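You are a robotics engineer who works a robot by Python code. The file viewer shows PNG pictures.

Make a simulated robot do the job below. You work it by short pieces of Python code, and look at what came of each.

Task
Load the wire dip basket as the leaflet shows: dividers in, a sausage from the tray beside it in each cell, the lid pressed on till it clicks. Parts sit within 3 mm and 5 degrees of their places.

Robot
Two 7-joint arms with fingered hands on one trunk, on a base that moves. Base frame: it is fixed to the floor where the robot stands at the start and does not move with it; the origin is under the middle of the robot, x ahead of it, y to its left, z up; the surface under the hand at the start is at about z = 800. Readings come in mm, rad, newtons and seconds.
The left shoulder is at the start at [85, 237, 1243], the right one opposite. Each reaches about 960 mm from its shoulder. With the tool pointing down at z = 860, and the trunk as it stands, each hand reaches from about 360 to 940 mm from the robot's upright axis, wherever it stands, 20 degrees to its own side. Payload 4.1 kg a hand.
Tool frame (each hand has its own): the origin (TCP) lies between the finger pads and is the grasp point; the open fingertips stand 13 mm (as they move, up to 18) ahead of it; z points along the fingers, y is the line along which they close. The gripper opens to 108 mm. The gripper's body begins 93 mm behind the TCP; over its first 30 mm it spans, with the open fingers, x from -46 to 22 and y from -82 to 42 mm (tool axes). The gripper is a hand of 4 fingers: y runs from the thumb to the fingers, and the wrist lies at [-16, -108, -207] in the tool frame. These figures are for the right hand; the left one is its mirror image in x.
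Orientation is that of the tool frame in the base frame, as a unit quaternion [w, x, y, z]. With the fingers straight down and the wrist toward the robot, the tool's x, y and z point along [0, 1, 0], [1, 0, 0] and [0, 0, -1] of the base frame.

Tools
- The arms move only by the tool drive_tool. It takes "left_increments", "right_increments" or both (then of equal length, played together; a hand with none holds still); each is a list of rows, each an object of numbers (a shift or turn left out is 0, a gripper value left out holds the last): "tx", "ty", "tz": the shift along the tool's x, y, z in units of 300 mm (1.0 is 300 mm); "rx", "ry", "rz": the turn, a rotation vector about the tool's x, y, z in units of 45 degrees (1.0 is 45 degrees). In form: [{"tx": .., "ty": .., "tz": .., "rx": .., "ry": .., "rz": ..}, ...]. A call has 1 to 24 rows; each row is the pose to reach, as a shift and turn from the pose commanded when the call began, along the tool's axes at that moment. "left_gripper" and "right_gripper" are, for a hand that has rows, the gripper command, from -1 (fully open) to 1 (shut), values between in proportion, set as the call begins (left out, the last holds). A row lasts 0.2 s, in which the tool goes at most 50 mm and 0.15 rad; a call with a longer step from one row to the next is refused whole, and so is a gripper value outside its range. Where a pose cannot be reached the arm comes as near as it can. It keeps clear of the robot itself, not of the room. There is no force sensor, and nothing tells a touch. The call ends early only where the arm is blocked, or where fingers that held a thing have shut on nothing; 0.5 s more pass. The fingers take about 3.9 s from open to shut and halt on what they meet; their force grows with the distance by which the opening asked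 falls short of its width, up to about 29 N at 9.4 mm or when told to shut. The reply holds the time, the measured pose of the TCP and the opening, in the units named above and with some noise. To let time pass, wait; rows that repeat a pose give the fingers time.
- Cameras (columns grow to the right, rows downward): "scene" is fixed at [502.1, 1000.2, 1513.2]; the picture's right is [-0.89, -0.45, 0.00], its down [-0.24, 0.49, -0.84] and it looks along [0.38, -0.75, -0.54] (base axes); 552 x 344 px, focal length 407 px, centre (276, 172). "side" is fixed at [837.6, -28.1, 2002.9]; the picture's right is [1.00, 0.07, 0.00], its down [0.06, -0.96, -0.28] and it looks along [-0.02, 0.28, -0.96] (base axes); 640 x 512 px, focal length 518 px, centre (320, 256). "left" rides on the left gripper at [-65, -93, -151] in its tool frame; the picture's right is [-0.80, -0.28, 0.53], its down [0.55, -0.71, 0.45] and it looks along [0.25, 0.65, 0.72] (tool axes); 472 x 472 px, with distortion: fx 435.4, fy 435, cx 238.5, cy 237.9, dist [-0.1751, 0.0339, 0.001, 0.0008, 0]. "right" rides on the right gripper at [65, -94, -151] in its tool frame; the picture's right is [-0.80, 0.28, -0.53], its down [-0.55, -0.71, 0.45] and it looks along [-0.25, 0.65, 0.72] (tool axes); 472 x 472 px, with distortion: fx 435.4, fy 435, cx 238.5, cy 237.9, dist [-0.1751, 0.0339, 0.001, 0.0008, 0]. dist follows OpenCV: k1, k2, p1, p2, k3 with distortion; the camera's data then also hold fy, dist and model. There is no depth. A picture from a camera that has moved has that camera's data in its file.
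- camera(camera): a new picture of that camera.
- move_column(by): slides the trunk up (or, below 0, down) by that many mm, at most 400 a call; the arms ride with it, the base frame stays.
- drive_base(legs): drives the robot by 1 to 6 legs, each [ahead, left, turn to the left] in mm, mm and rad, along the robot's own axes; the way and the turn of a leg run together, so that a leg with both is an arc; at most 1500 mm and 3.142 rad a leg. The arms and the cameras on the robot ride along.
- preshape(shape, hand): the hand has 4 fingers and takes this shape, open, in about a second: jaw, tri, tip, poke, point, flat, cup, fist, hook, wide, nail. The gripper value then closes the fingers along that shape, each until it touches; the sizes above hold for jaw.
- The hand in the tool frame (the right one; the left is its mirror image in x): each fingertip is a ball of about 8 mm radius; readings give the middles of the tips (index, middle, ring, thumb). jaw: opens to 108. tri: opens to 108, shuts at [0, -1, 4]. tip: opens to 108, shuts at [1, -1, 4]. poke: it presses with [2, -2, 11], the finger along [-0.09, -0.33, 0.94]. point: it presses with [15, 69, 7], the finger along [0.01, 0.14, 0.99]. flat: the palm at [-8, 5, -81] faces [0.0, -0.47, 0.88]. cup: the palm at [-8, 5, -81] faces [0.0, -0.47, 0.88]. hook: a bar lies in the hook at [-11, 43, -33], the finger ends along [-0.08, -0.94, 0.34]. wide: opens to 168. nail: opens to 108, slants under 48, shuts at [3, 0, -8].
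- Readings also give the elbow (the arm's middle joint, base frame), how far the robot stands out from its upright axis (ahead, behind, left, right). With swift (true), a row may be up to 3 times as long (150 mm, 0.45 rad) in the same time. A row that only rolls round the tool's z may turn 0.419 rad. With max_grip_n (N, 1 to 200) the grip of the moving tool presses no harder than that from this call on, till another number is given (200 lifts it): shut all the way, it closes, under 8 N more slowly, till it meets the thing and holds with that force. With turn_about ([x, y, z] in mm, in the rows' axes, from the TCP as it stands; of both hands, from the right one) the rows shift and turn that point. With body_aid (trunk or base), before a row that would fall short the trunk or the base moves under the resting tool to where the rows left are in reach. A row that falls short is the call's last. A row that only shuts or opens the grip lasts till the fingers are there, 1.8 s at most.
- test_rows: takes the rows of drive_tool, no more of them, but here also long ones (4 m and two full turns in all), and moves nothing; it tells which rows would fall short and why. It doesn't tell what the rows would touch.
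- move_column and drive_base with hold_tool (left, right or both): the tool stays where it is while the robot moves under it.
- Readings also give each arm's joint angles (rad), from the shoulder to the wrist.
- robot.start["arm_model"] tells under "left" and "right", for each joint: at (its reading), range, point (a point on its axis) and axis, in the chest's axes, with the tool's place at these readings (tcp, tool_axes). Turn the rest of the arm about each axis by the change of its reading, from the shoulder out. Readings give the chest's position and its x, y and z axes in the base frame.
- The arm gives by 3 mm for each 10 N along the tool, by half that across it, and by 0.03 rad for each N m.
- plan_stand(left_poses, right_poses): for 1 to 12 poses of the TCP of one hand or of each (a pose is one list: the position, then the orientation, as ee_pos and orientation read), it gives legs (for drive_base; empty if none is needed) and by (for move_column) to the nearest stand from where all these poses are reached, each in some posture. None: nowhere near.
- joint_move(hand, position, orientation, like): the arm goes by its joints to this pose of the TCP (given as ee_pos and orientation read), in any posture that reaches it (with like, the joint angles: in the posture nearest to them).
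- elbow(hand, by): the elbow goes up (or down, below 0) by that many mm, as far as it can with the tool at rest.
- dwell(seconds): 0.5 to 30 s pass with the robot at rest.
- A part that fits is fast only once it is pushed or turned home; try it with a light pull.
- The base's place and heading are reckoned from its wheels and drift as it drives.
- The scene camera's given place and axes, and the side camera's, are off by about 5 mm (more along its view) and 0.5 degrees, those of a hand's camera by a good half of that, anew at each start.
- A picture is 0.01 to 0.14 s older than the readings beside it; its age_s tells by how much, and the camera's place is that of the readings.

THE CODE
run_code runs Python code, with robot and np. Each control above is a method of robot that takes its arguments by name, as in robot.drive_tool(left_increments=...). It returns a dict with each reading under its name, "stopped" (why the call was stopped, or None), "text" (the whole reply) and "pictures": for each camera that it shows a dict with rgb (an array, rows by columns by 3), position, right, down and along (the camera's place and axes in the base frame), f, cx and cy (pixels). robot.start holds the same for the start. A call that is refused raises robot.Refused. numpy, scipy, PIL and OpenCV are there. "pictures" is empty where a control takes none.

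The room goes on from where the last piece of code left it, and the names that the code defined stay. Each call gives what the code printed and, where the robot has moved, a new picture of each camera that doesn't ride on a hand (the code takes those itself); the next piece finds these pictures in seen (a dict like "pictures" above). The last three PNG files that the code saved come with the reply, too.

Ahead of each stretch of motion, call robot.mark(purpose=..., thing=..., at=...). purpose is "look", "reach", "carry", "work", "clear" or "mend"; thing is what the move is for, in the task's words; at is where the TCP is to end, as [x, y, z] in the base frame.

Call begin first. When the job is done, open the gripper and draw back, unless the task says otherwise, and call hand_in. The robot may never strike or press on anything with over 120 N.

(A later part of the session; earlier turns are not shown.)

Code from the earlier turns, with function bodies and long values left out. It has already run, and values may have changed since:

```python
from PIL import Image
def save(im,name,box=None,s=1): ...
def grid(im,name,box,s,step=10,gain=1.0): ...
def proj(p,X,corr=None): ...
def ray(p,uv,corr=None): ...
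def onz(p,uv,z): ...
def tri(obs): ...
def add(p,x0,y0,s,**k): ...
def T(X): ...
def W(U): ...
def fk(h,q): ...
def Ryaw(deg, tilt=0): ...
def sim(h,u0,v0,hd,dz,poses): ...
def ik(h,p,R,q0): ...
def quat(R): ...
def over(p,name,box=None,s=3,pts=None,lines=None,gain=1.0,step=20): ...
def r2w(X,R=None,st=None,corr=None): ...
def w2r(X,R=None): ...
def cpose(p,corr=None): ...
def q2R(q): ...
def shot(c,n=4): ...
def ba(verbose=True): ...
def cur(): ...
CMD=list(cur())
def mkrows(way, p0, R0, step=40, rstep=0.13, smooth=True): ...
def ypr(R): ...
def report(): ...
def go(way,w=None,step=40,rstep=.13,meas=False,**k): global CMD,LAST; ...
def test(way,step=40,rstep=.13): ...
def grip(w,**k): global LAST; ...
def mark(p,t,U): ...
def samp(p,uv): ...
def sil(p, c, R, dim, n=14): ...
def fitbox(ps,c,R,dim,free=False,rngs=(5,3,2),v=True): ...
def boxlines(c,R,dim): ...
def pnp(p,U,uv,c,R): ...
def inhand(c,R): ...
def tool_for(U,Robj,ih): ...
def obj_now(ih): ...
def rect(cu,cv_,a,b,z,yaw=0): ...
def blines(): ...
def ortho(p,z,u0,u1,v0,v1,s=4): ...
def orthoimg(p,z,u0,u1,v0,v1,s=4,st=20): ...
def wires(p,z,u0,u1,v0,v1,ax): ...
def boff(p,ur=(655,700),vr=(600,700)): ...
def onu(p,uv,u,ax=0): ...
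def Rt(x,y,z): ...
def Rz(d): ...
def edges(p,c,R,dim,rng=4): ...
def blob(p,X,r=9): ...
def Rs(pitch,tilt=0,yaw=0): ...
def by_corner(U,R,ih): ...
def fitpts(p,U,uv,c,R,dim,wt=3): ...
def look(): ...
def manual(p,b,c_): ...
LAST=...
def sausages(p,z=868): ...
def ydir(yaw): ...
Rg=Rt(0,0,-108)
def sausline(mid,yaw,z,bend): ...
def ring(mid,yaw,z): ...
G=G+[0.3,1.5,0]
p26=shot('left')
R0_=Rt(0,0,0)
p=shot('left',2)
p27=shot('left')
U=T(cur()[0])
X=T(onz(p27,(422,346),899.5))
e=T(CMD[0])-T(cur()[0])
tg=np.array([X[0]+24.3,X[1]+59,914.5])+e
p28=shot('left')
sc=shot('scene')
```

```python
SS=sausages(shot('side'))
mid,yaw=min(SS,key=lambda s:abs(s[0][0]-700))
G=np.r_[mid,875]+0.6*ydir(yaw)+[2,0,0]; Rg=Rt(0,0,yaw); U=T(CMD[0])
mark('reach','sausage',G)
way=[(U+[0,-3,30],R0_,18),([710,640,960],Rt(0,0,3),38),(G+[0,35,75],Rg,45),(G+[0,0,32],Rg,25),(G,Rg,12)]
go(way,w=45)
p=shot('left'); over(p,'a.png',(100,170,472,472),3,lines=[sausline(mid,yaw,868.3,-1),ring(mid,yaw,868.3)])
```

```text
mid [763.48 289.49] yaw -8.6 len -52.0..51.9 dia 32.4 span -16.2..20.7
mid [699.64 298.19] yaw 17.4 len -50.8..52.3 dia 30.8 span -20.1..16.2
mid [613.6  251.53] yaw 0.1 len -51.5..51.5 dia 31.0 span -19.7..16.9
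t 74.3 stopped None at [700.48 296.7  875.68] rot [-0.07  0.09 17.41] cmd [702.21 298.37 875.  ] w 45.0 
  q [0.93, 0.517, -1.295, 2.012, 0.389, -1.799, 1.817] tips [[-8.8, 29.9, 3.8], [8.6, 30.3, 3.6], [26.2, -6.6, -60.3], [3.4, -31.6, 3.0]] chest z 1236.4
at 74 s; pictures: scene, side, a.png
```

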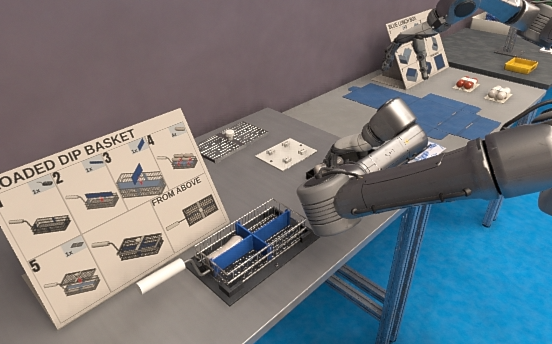

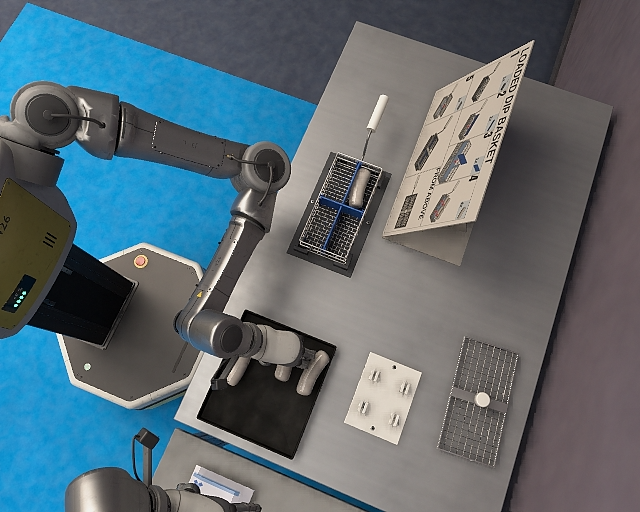

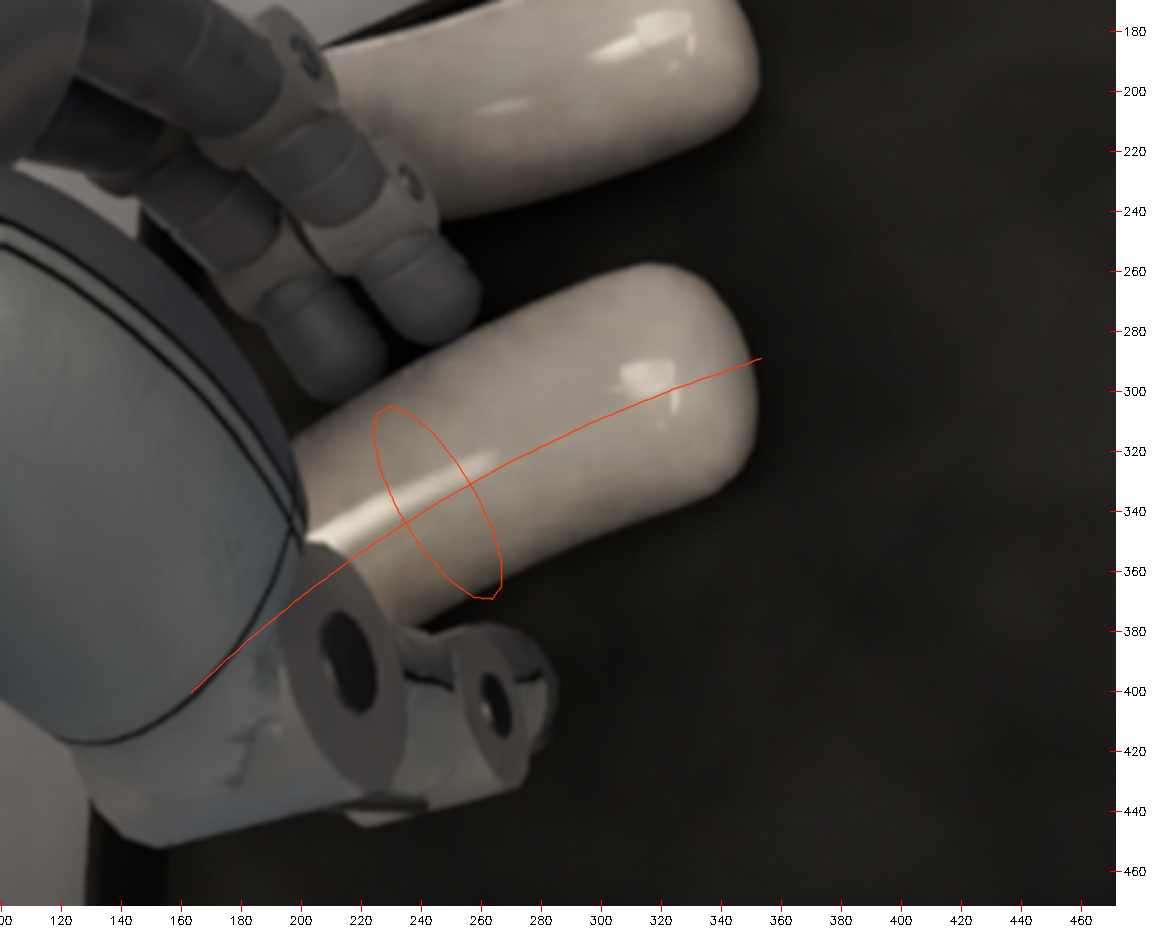

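```python
print(T(LAST['left_elbow']))
grip(0,max_grip_n=8); assert 25<LAST['left_grip_width']<33
Rn=Rt(0,4,0)
mark('carry','sausage',[663,719,916])
go([(G+[0,0,15],Rg,10),(G+[0,5,55],Rg,22),([690,420,965],Rt(0,1,12),38),([665,690,962],Rn,42),([665,719,940],Rn,20)])
def saushot(bend,dv=0):
    p=shot('left'); Pw,Rw=cur(); U=T(Pw+Rw@np.array([dv,0,7.7]))
    L=[sausline(U,0,U[2],bend),ring(U,0,U[2])]
    over(p,'a.png',(60,170,472,472),3,lines=L,pts={'X':W([686,661.5,899.5])})
    over(shot('scene'),'c.png',(180,190,310,290),9,lines=L); return p
p=saushot(-1,2.5)
```

```text
[ 518.34  616.24 1048.9 ]
t 76.0 stopped None at [700.46 297.11 875.18] rot [-0.07  0.09 17.41] cmd [702.21 298.37 875.  ] w 25.5 
  q [0.93, 0.517, -1.295, 2.012, 0.387, -1.799, 1.817] tips [[-9.7, 18.7, 4.6], [9.9, 18.5, 4.9], [27.2, -7.5, -64.9], [1.2, -22.7, 2.5]] chest z 1236.4
t 80.3 stopped None at [663.56 718.86 941.76] rot [-0.03  4.03  0.31] cmd [665. 719. 940.] w 24.4 
  q [0.483, 1.637, -0.88, 2.166, 0.876, -0.789, 1.021] tips [[-10.3, 18.6, 4.1], [9.0, 18.4, 5.3], [27.0, -4.4, -70.7], [1.2, -22.7, 2.5]] chest z 1236.1
at 80 s; pictures: scene, side, a.png, c.png
```

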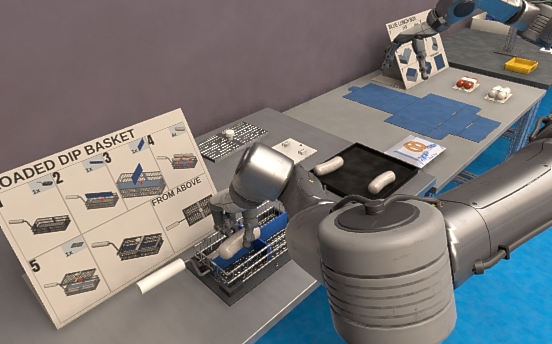

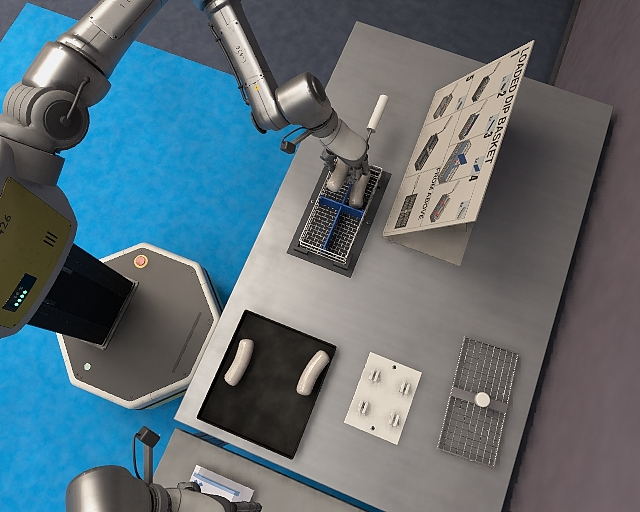

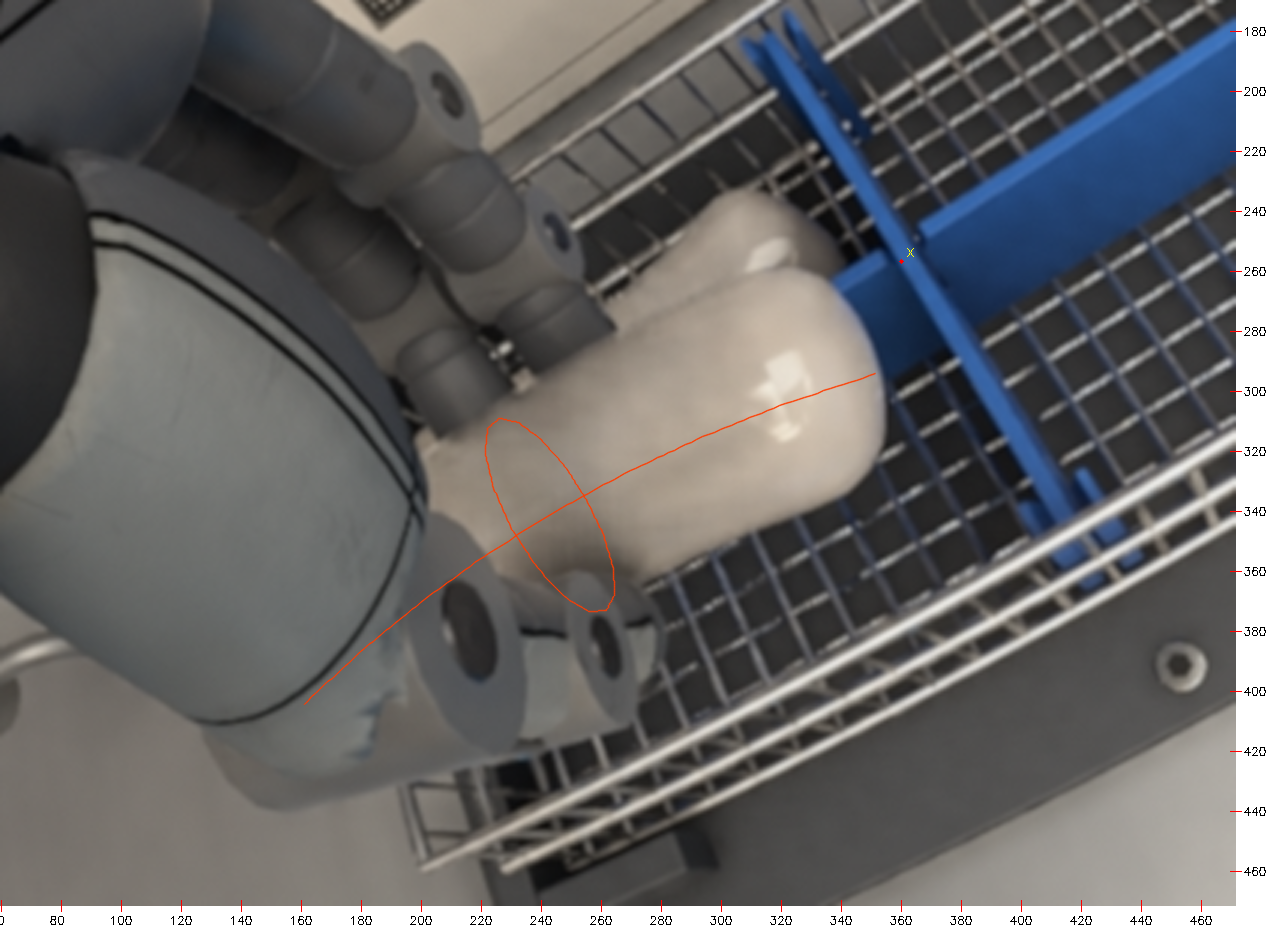

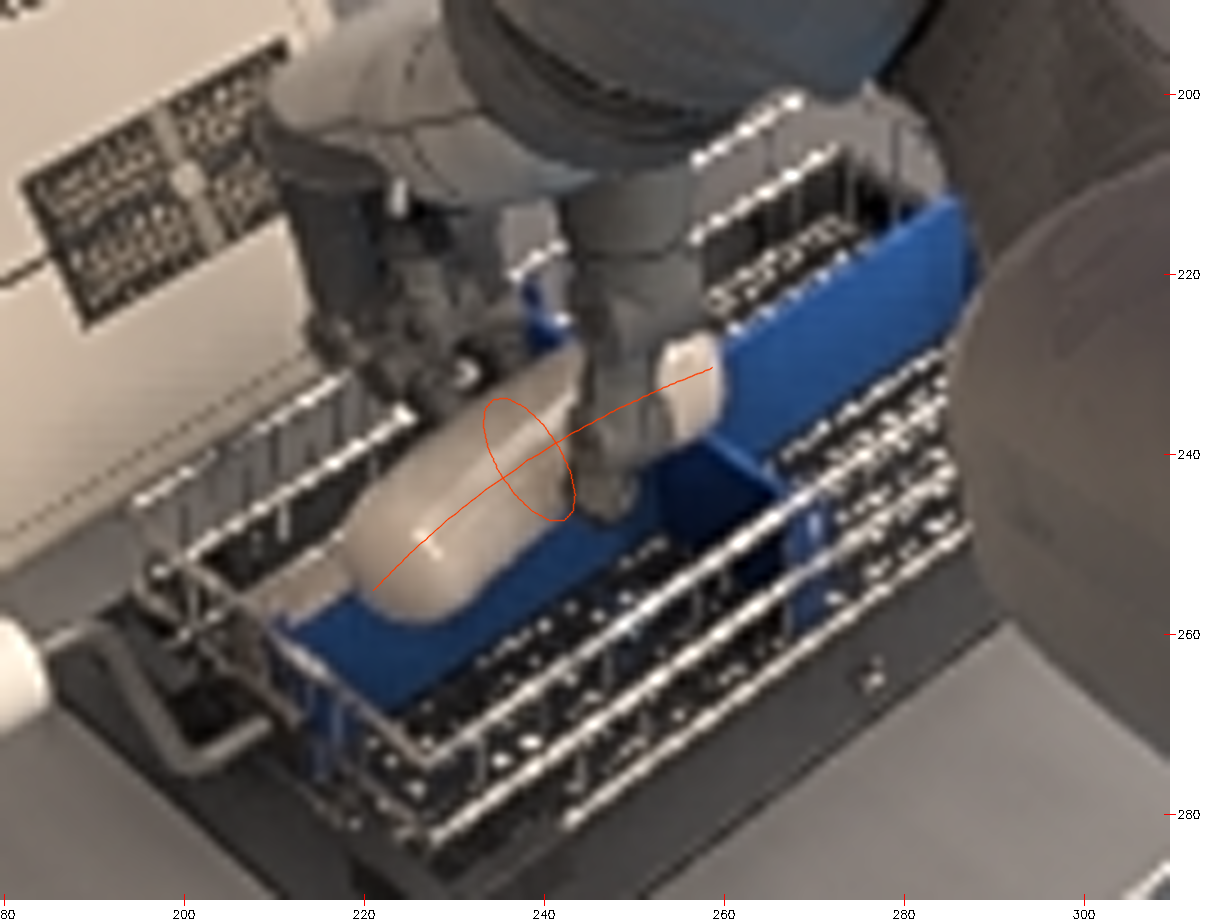

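```python
X=T(onz(p,(361.5,256),899.5)); print(X)
e=T(CMD[0])-T(cur()[0])
tg=np.array([X[0]-23,X[1]+59-2.7,914.0])+e
go([(tg+[0,0,15],Rn,10),(tg,Rn,6)])
mark('clear','sausage',tg+[0,0,50])
grip(37)
p=shot('left'); grid(p,'a.png',(100,130,472,472),3,20)
SS=sausages(shot('side'))
```

```text
[685.76 660.66 899.5 ]
t 81.6 stopped None at [661.21 714.34 914.46] rot [-0.12  4.09  0.31] cmd [664.2  717.1  912.24] w 25.8 
  q [0.443, 1.585, -0.892, 2.14, 0.796, -0.778, 1.045] tips [[-10.3, 18.6, 4.1], [9.0, 18.4, 5.3], [27.0, -4.4, -70.7], [1.2, -22.7, 2.5]] chest z 1236.1
t 83.1 stopped None at [663.24 714.57 916.26] rot [-0.18  4.    0.47] cmd [664.2  717.1  912.24] w 38.8 
  q [0.445, 1.585, -0.89, 2.14, 0.796, -0.78, 1.047] tips [[-10.5, 25.3, 4.7], [9.2, 27.2, 5.3], [27.0, -4.4, -70.7], [2.3, -28.1, 2.1]] chest z 1236.1
mid [763.31 289.51] yaw -8.6 len -52.0..51.9 dia 32.4 span -16.0..21.0
mid [613.44 251.2 ] yaw 0.5 len -51.2..51.8 dia 31.0 span -19.8..15.5
at 83 s; pictures: scene, side, a.png
```

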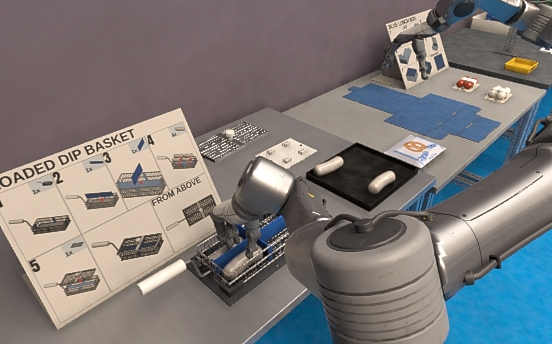

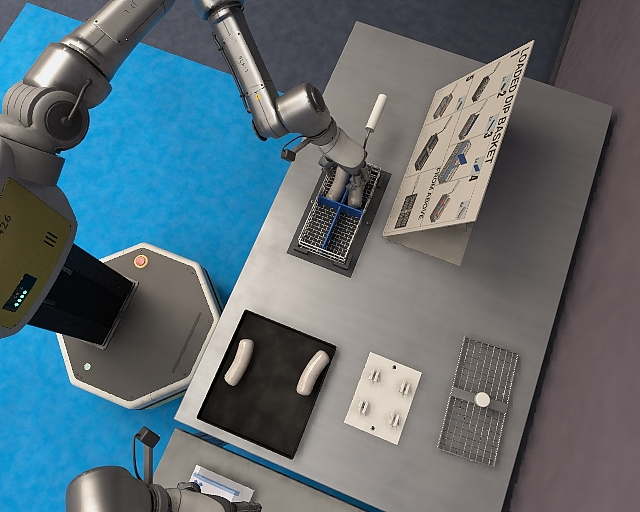

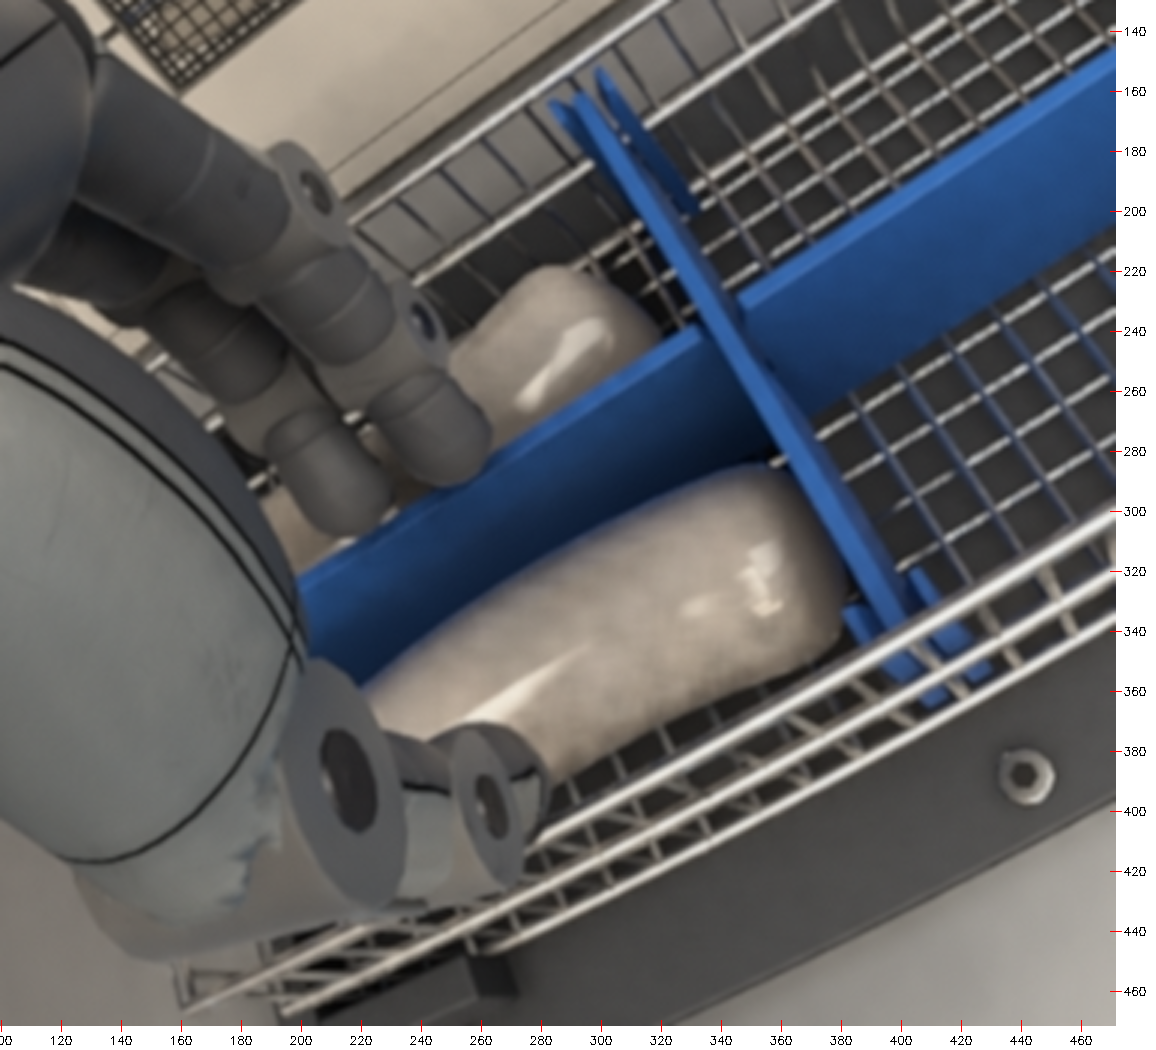

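```python
mid,yaw=min(SS,key=lambda s:abs(s[0][0]-763))
M=np.r_[mid,875]+[1.7,2,0]; G=M-7*ydir(yaw); Rg=Rt(0,0,yaw); U=T(CMD[0])
mark('reach','sausage',G)
way=[(U+[0,-3,30],Rn,18),([680,640,960],Rt(0,3,-1),38),(M+[-8,35,75],Rg,45),(M+[-1,0,35],Rg,25),(M+[-1.5,0,10],Rg,12),(G,Rg,4)]
go(way)
p=shot('left'); over(p,'a.png',(100,170,472,472),3,lines=[sausline(mid,yaw,868.3,1),ring(mid,yaw,868.3)])
```

```text
t 87.6 stopped None at [758.24 288.   878.47] rot [-0.21 -0.12 -8.5 ] cmd [758.08 292.55 875.  ] w 36.4 
  q [0.939, 0.592, -1.225, 1.901, 0.438, -1.386, 1.33] tips [[-9.3, 26.3, 3.6], [9.2, 24.6, 4.2], [26.7, -8.2, -59.9], [1.9, -27.3, 3.2]] chest z 1235.4
at 88 s; pictures: scene, side, a.png
```

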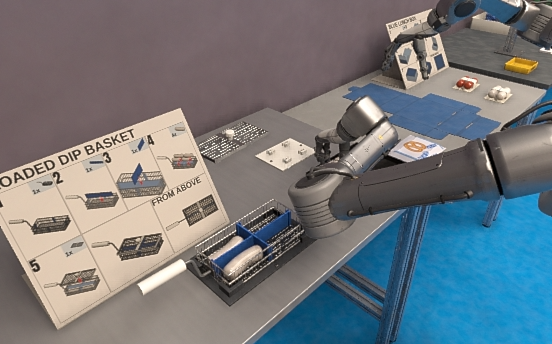

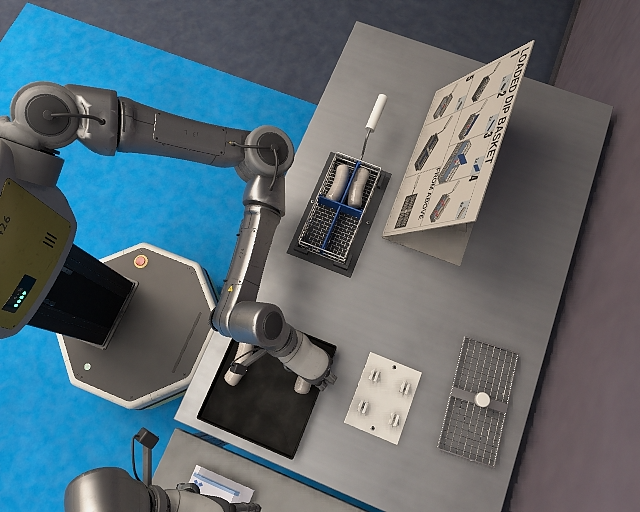

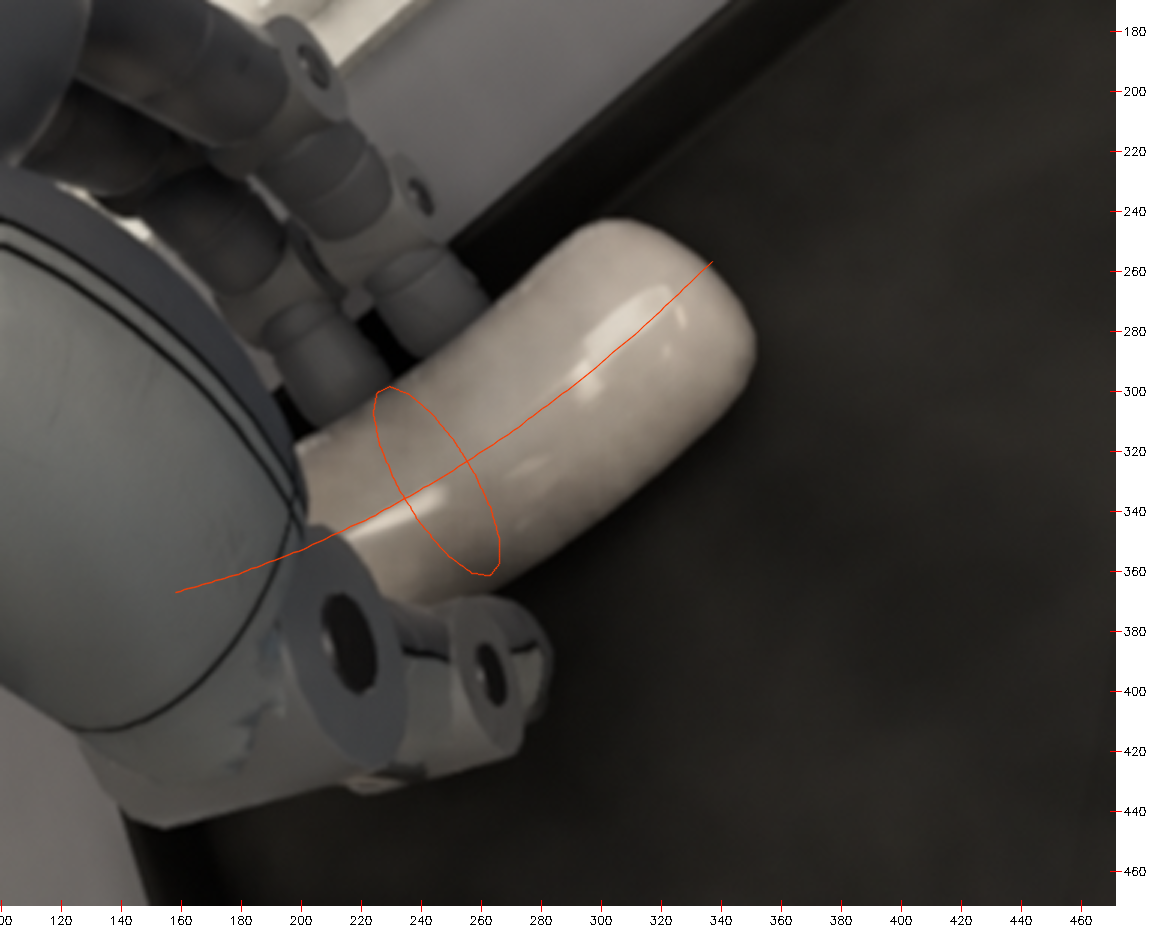

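```python
grip(0,max_grip_n=8); assert 23<LAST['left_grip_width']<33 and T(cur()[0])[2]<878
mark('carry','sausage',[710,600,915])
go([(G+[0,0,15],Rg,10),(G+[-2,5,55],Rg,22),([745,390,965],Rt(0,0,-6),38),([713,572,962],R0_,42),([712,600,940],R0_,20)])
p=saushot(1,2.5)
```

```text
t 89.8 stopped None at [757.13 292.16 876.07] rot [-0.25  0.04 -8.59] cmd [758.08 292.55 875.  ] w 27.7 
  q [0.935, 0.595, -1.223, 1.901, 0.442, -1.382, 1.326] tips [[-9.5, 22.3, 3.8], [8.8, 21.1, 3.6], [26.6, -4.9, -71.2], [1.6, -22.8, 3.3]] chest z 1235.4
t 93.5 stopped None at [709.27 597.62 937.23] rot [0.05 0.27 0.08] cmd [712. 600. 940.] w 26.2 
  q [0.632, 1.321, -0.92, 2.208, 0.661, -1.11, 1.185] tips [[-9.5, 22.3, 3.8], [8.8, 21.1, 3.6], [26.6, -4.9, -71.2], [1.6, -22.8, 3.3]] chest z 1237.0
at 94 s; pictures: scene, side, a.png, c.png
```

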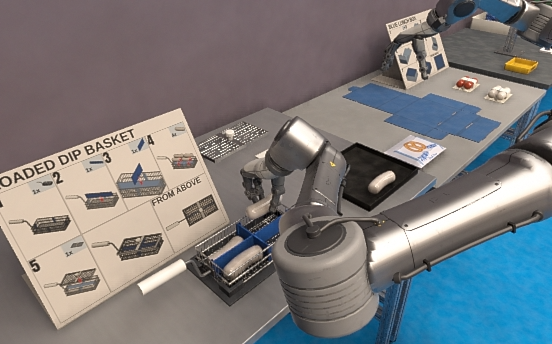

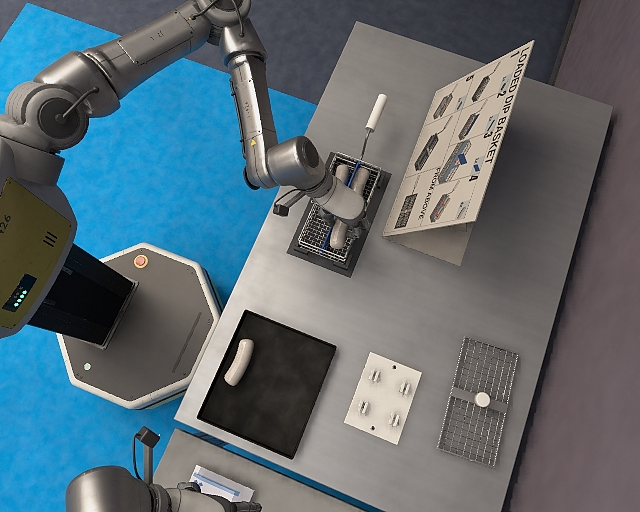

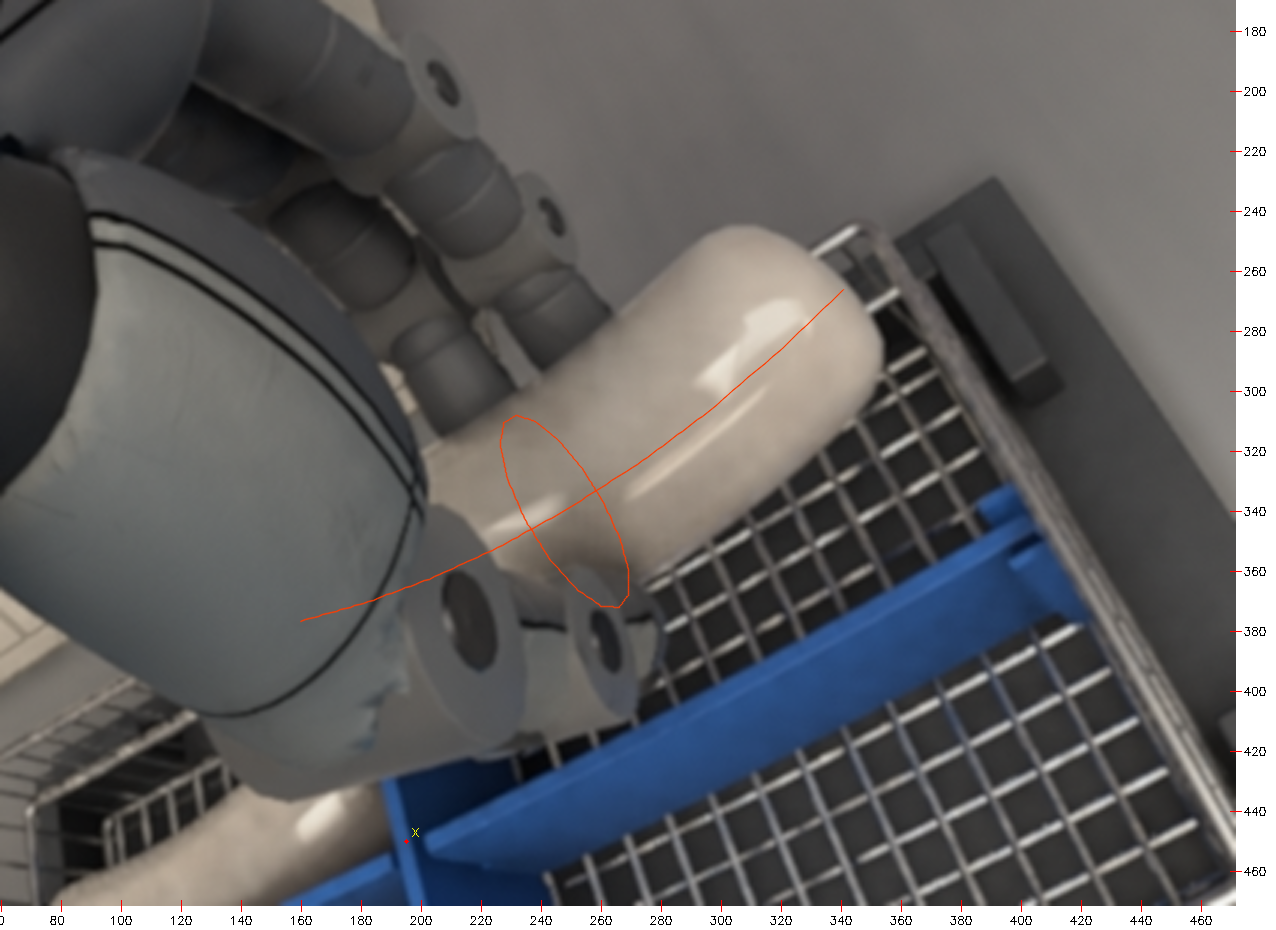

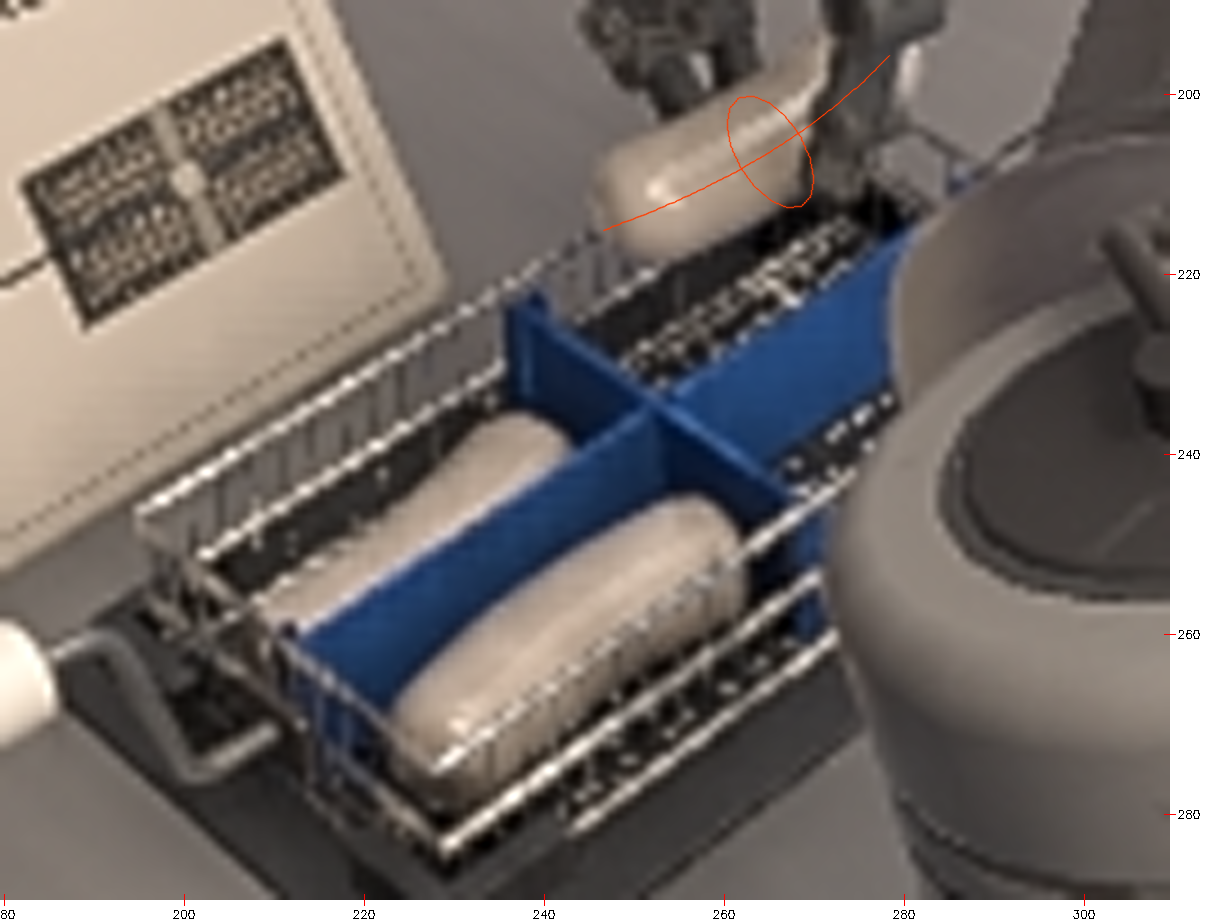

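```python
e=T(CMD[0])-T(cur()[0])
tg=np.array([710.2,599.7,0])+e; tg[2]=914.5
go([(tg+[0,0,14],R0_,10),(tg,R0_,6)])
mark('clear','sausage',tg+[0,0,50])
grip(37)
p=shot('left'); grid(p,'a.png',(60,130,472,472),3,20)
ps=shot('side'); SS=sausages(ps)
Image.fromarray(orthoimg(ps,868,560,810,100,380,3)).save('b.png')
```

```text
t 94.6 stopped None at [710.5  600.01 915.43] rot [0.15 0.2  0.08] cmd [712.93 602.08 914.5 ] w 26.1 
  q [0.595, 1.292, -0.934, 2.173, 0.607, -1.082, 1.185] tips [[-9.6, 21.1, 4.3], [8.8, 21.1, 3.6], [26.6, -4.9, -71.2], [1.6, -22.8, 3.3]] chest z 1237.0
t 95.9 stopped None at [707.66 600.36 914.83] rot [0.15 0.2  0.08] cmd [712.93 602.08 914.5 ] w 38.3 
  q [0.595, 1.292, -0.934, 2.175, 0.607, -1.084, 1.185] tips [[-8.8, 26.5, 3.6], [8.8, 25.6, 3.3], [26.6, -4.9, -71.2], [2.3, -27.6, 3.2]] chest z 1236.0
mid [613.21 251.24] yaw 0.4 len -51.3..51.8 dia 30.0 span -19.5..14.8
at 96 s; pictures: scene, side, a.png, b.png
```

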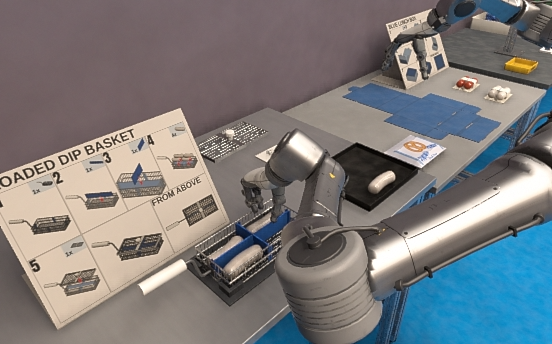

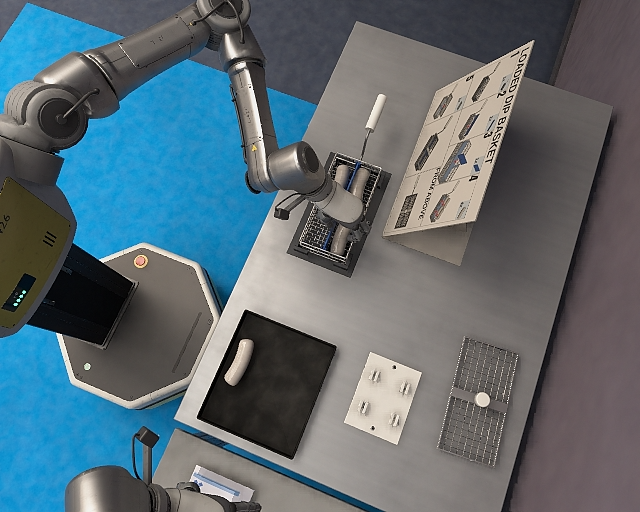

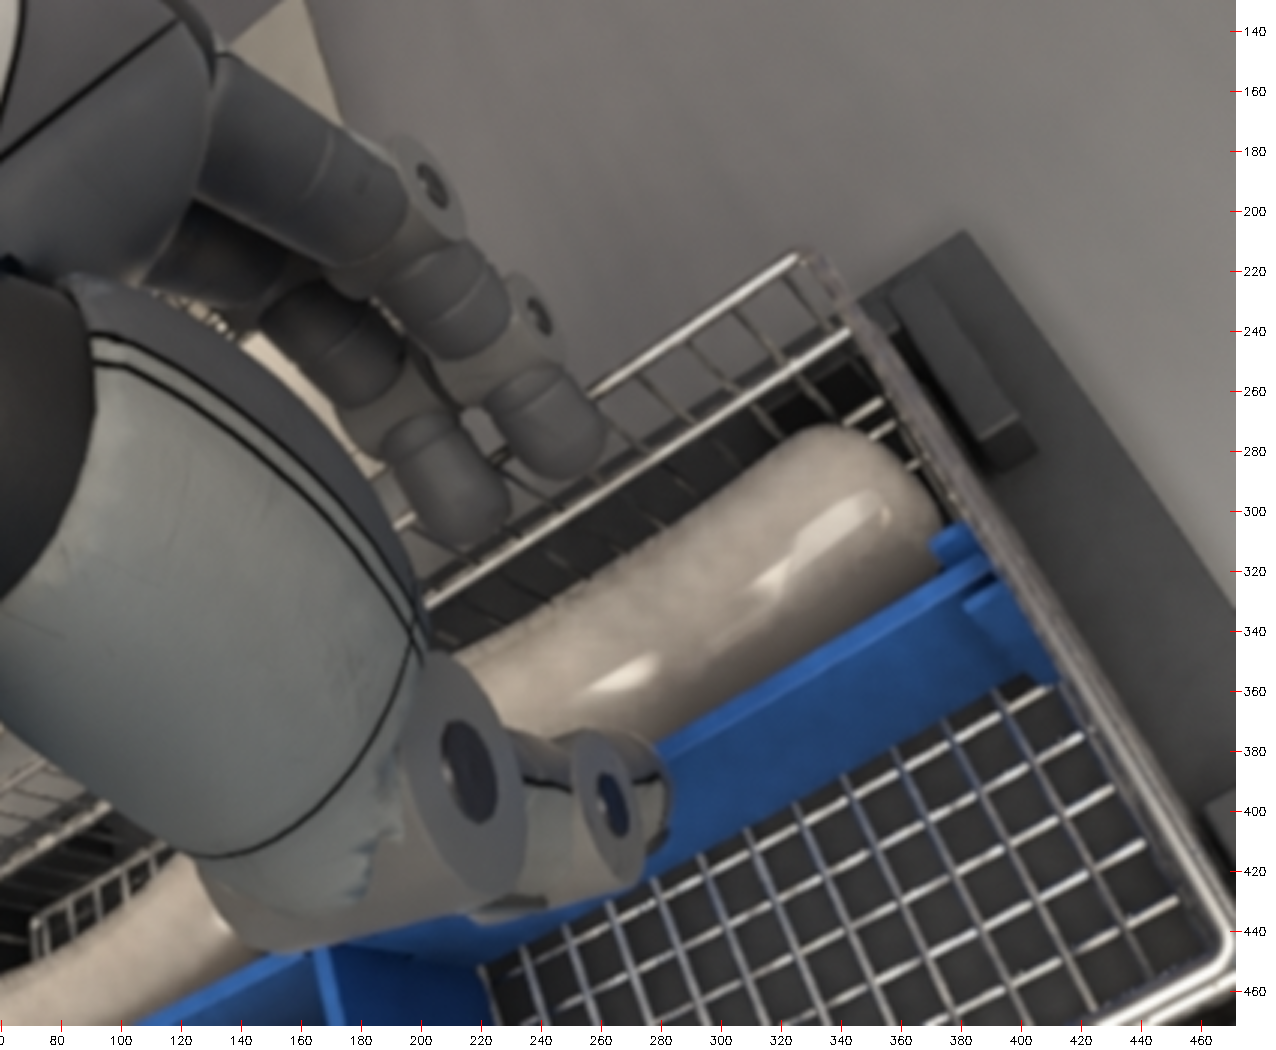

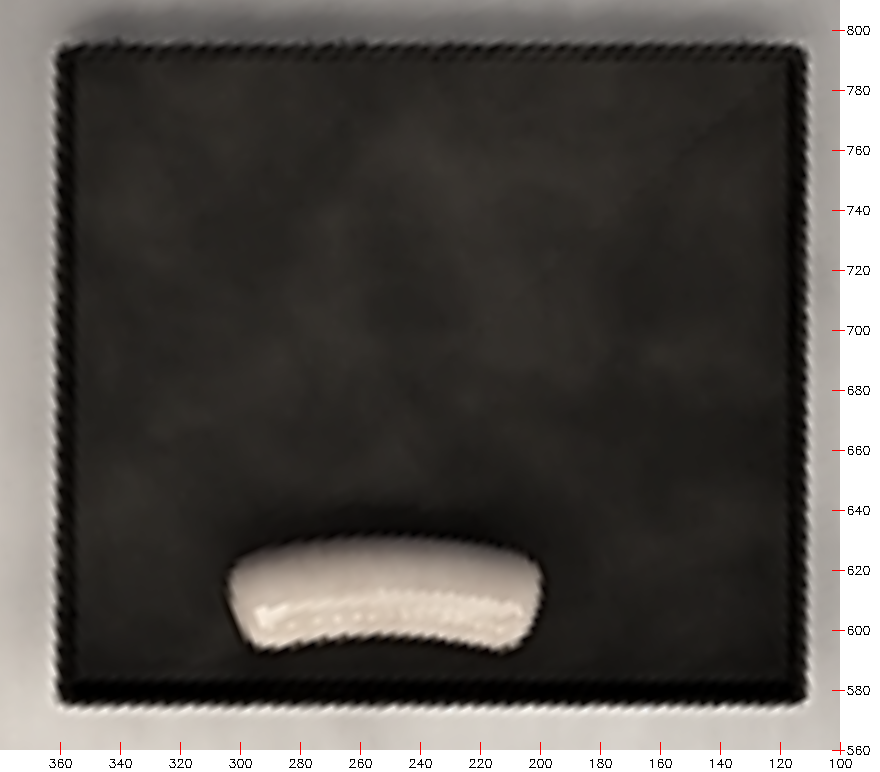

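```python
mid,yaw=np.array([614.7,251.5]),0.2
G=np.r_[mid,874.5]+[4.8,2,0]; Rg=Rt(0,0,yaw); U=T(CMD[0])
mark('reach','sausage',G)
way=[(U+[0,-3,30],R0_,18),([690,530,960],Rg,38),(G+[8,35,75],Rg,45),(G+[0,0,32],Rg,25),(G,Rg,10)]
go(way)
p=shot('left'); over(p,'b.png',(100,170,472,472),3,lines=[sausline(mid,yaw,868.3,-1),ring(mid,yaw,868.3)])
assert T(cur()[0])[2]<879
grip(0,max_grip_n=8); assert 23<LAST['left_grip_width']<33 and T(cur()[0])[2]<878
mark('carry','sausage',[663,601,916])
go([(G+[0,0,15],Rg,10),(G+[2,5,55],Rg,22),([630,350,965],Rt(0,1,0),38),([664,572,962],Rn,42),([666,603,942],Rn,20)])
p=saushot(-1,2)
```

```text
t 100.3 stopped None at [619.22 251.96 874.99] rot [0.15 0.2  0.08] cmd [619.5 253.5 874.5] w 36.7 
  q [0.88, 0.482, -1.381, 2.196, 0.286, -1.799, 1.689] tips [[-8.5, 25.6, 4.8], [8.9, 26.2, 4.1], [27.1, -7.8, -59.8], [1.9, -27.3, 3.5]] chest z 1237.1
t 101.8 stopped None at [619.35 251.89 874.89] rot [0.15 0.2  0.08] cmd [619.5 253.5 874.5] w 24.6 
  q [0.88, 0.483, -1.381, 2.194, 0.286, -1.799, 1.689] tips [[-8.4, 18.7, 5.0], [9.1, 19.3, 3.9], [27.7, -7.8, -65.9], [0.4, -22.5, 3.1]] chest z 1237.2
t 105.1 stopped None at [663.27 603.34 942.54] rot [0.06 3.96 0.06] cmd [666. 603. 942.] w 24.9 
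  q [0.559, 1.396, -0.86, 2.318, 0.728, -1.145, 1.189] tips [[-8.4, 18.7, 5.0], [9.6, 19.9, 3.3], [27.2, -4.1, -71.2], [1.4, -21.8, 3.2]] chest z 1235.7
at 105 s; pictures: scene, side, b.png, a.png, c.png
```

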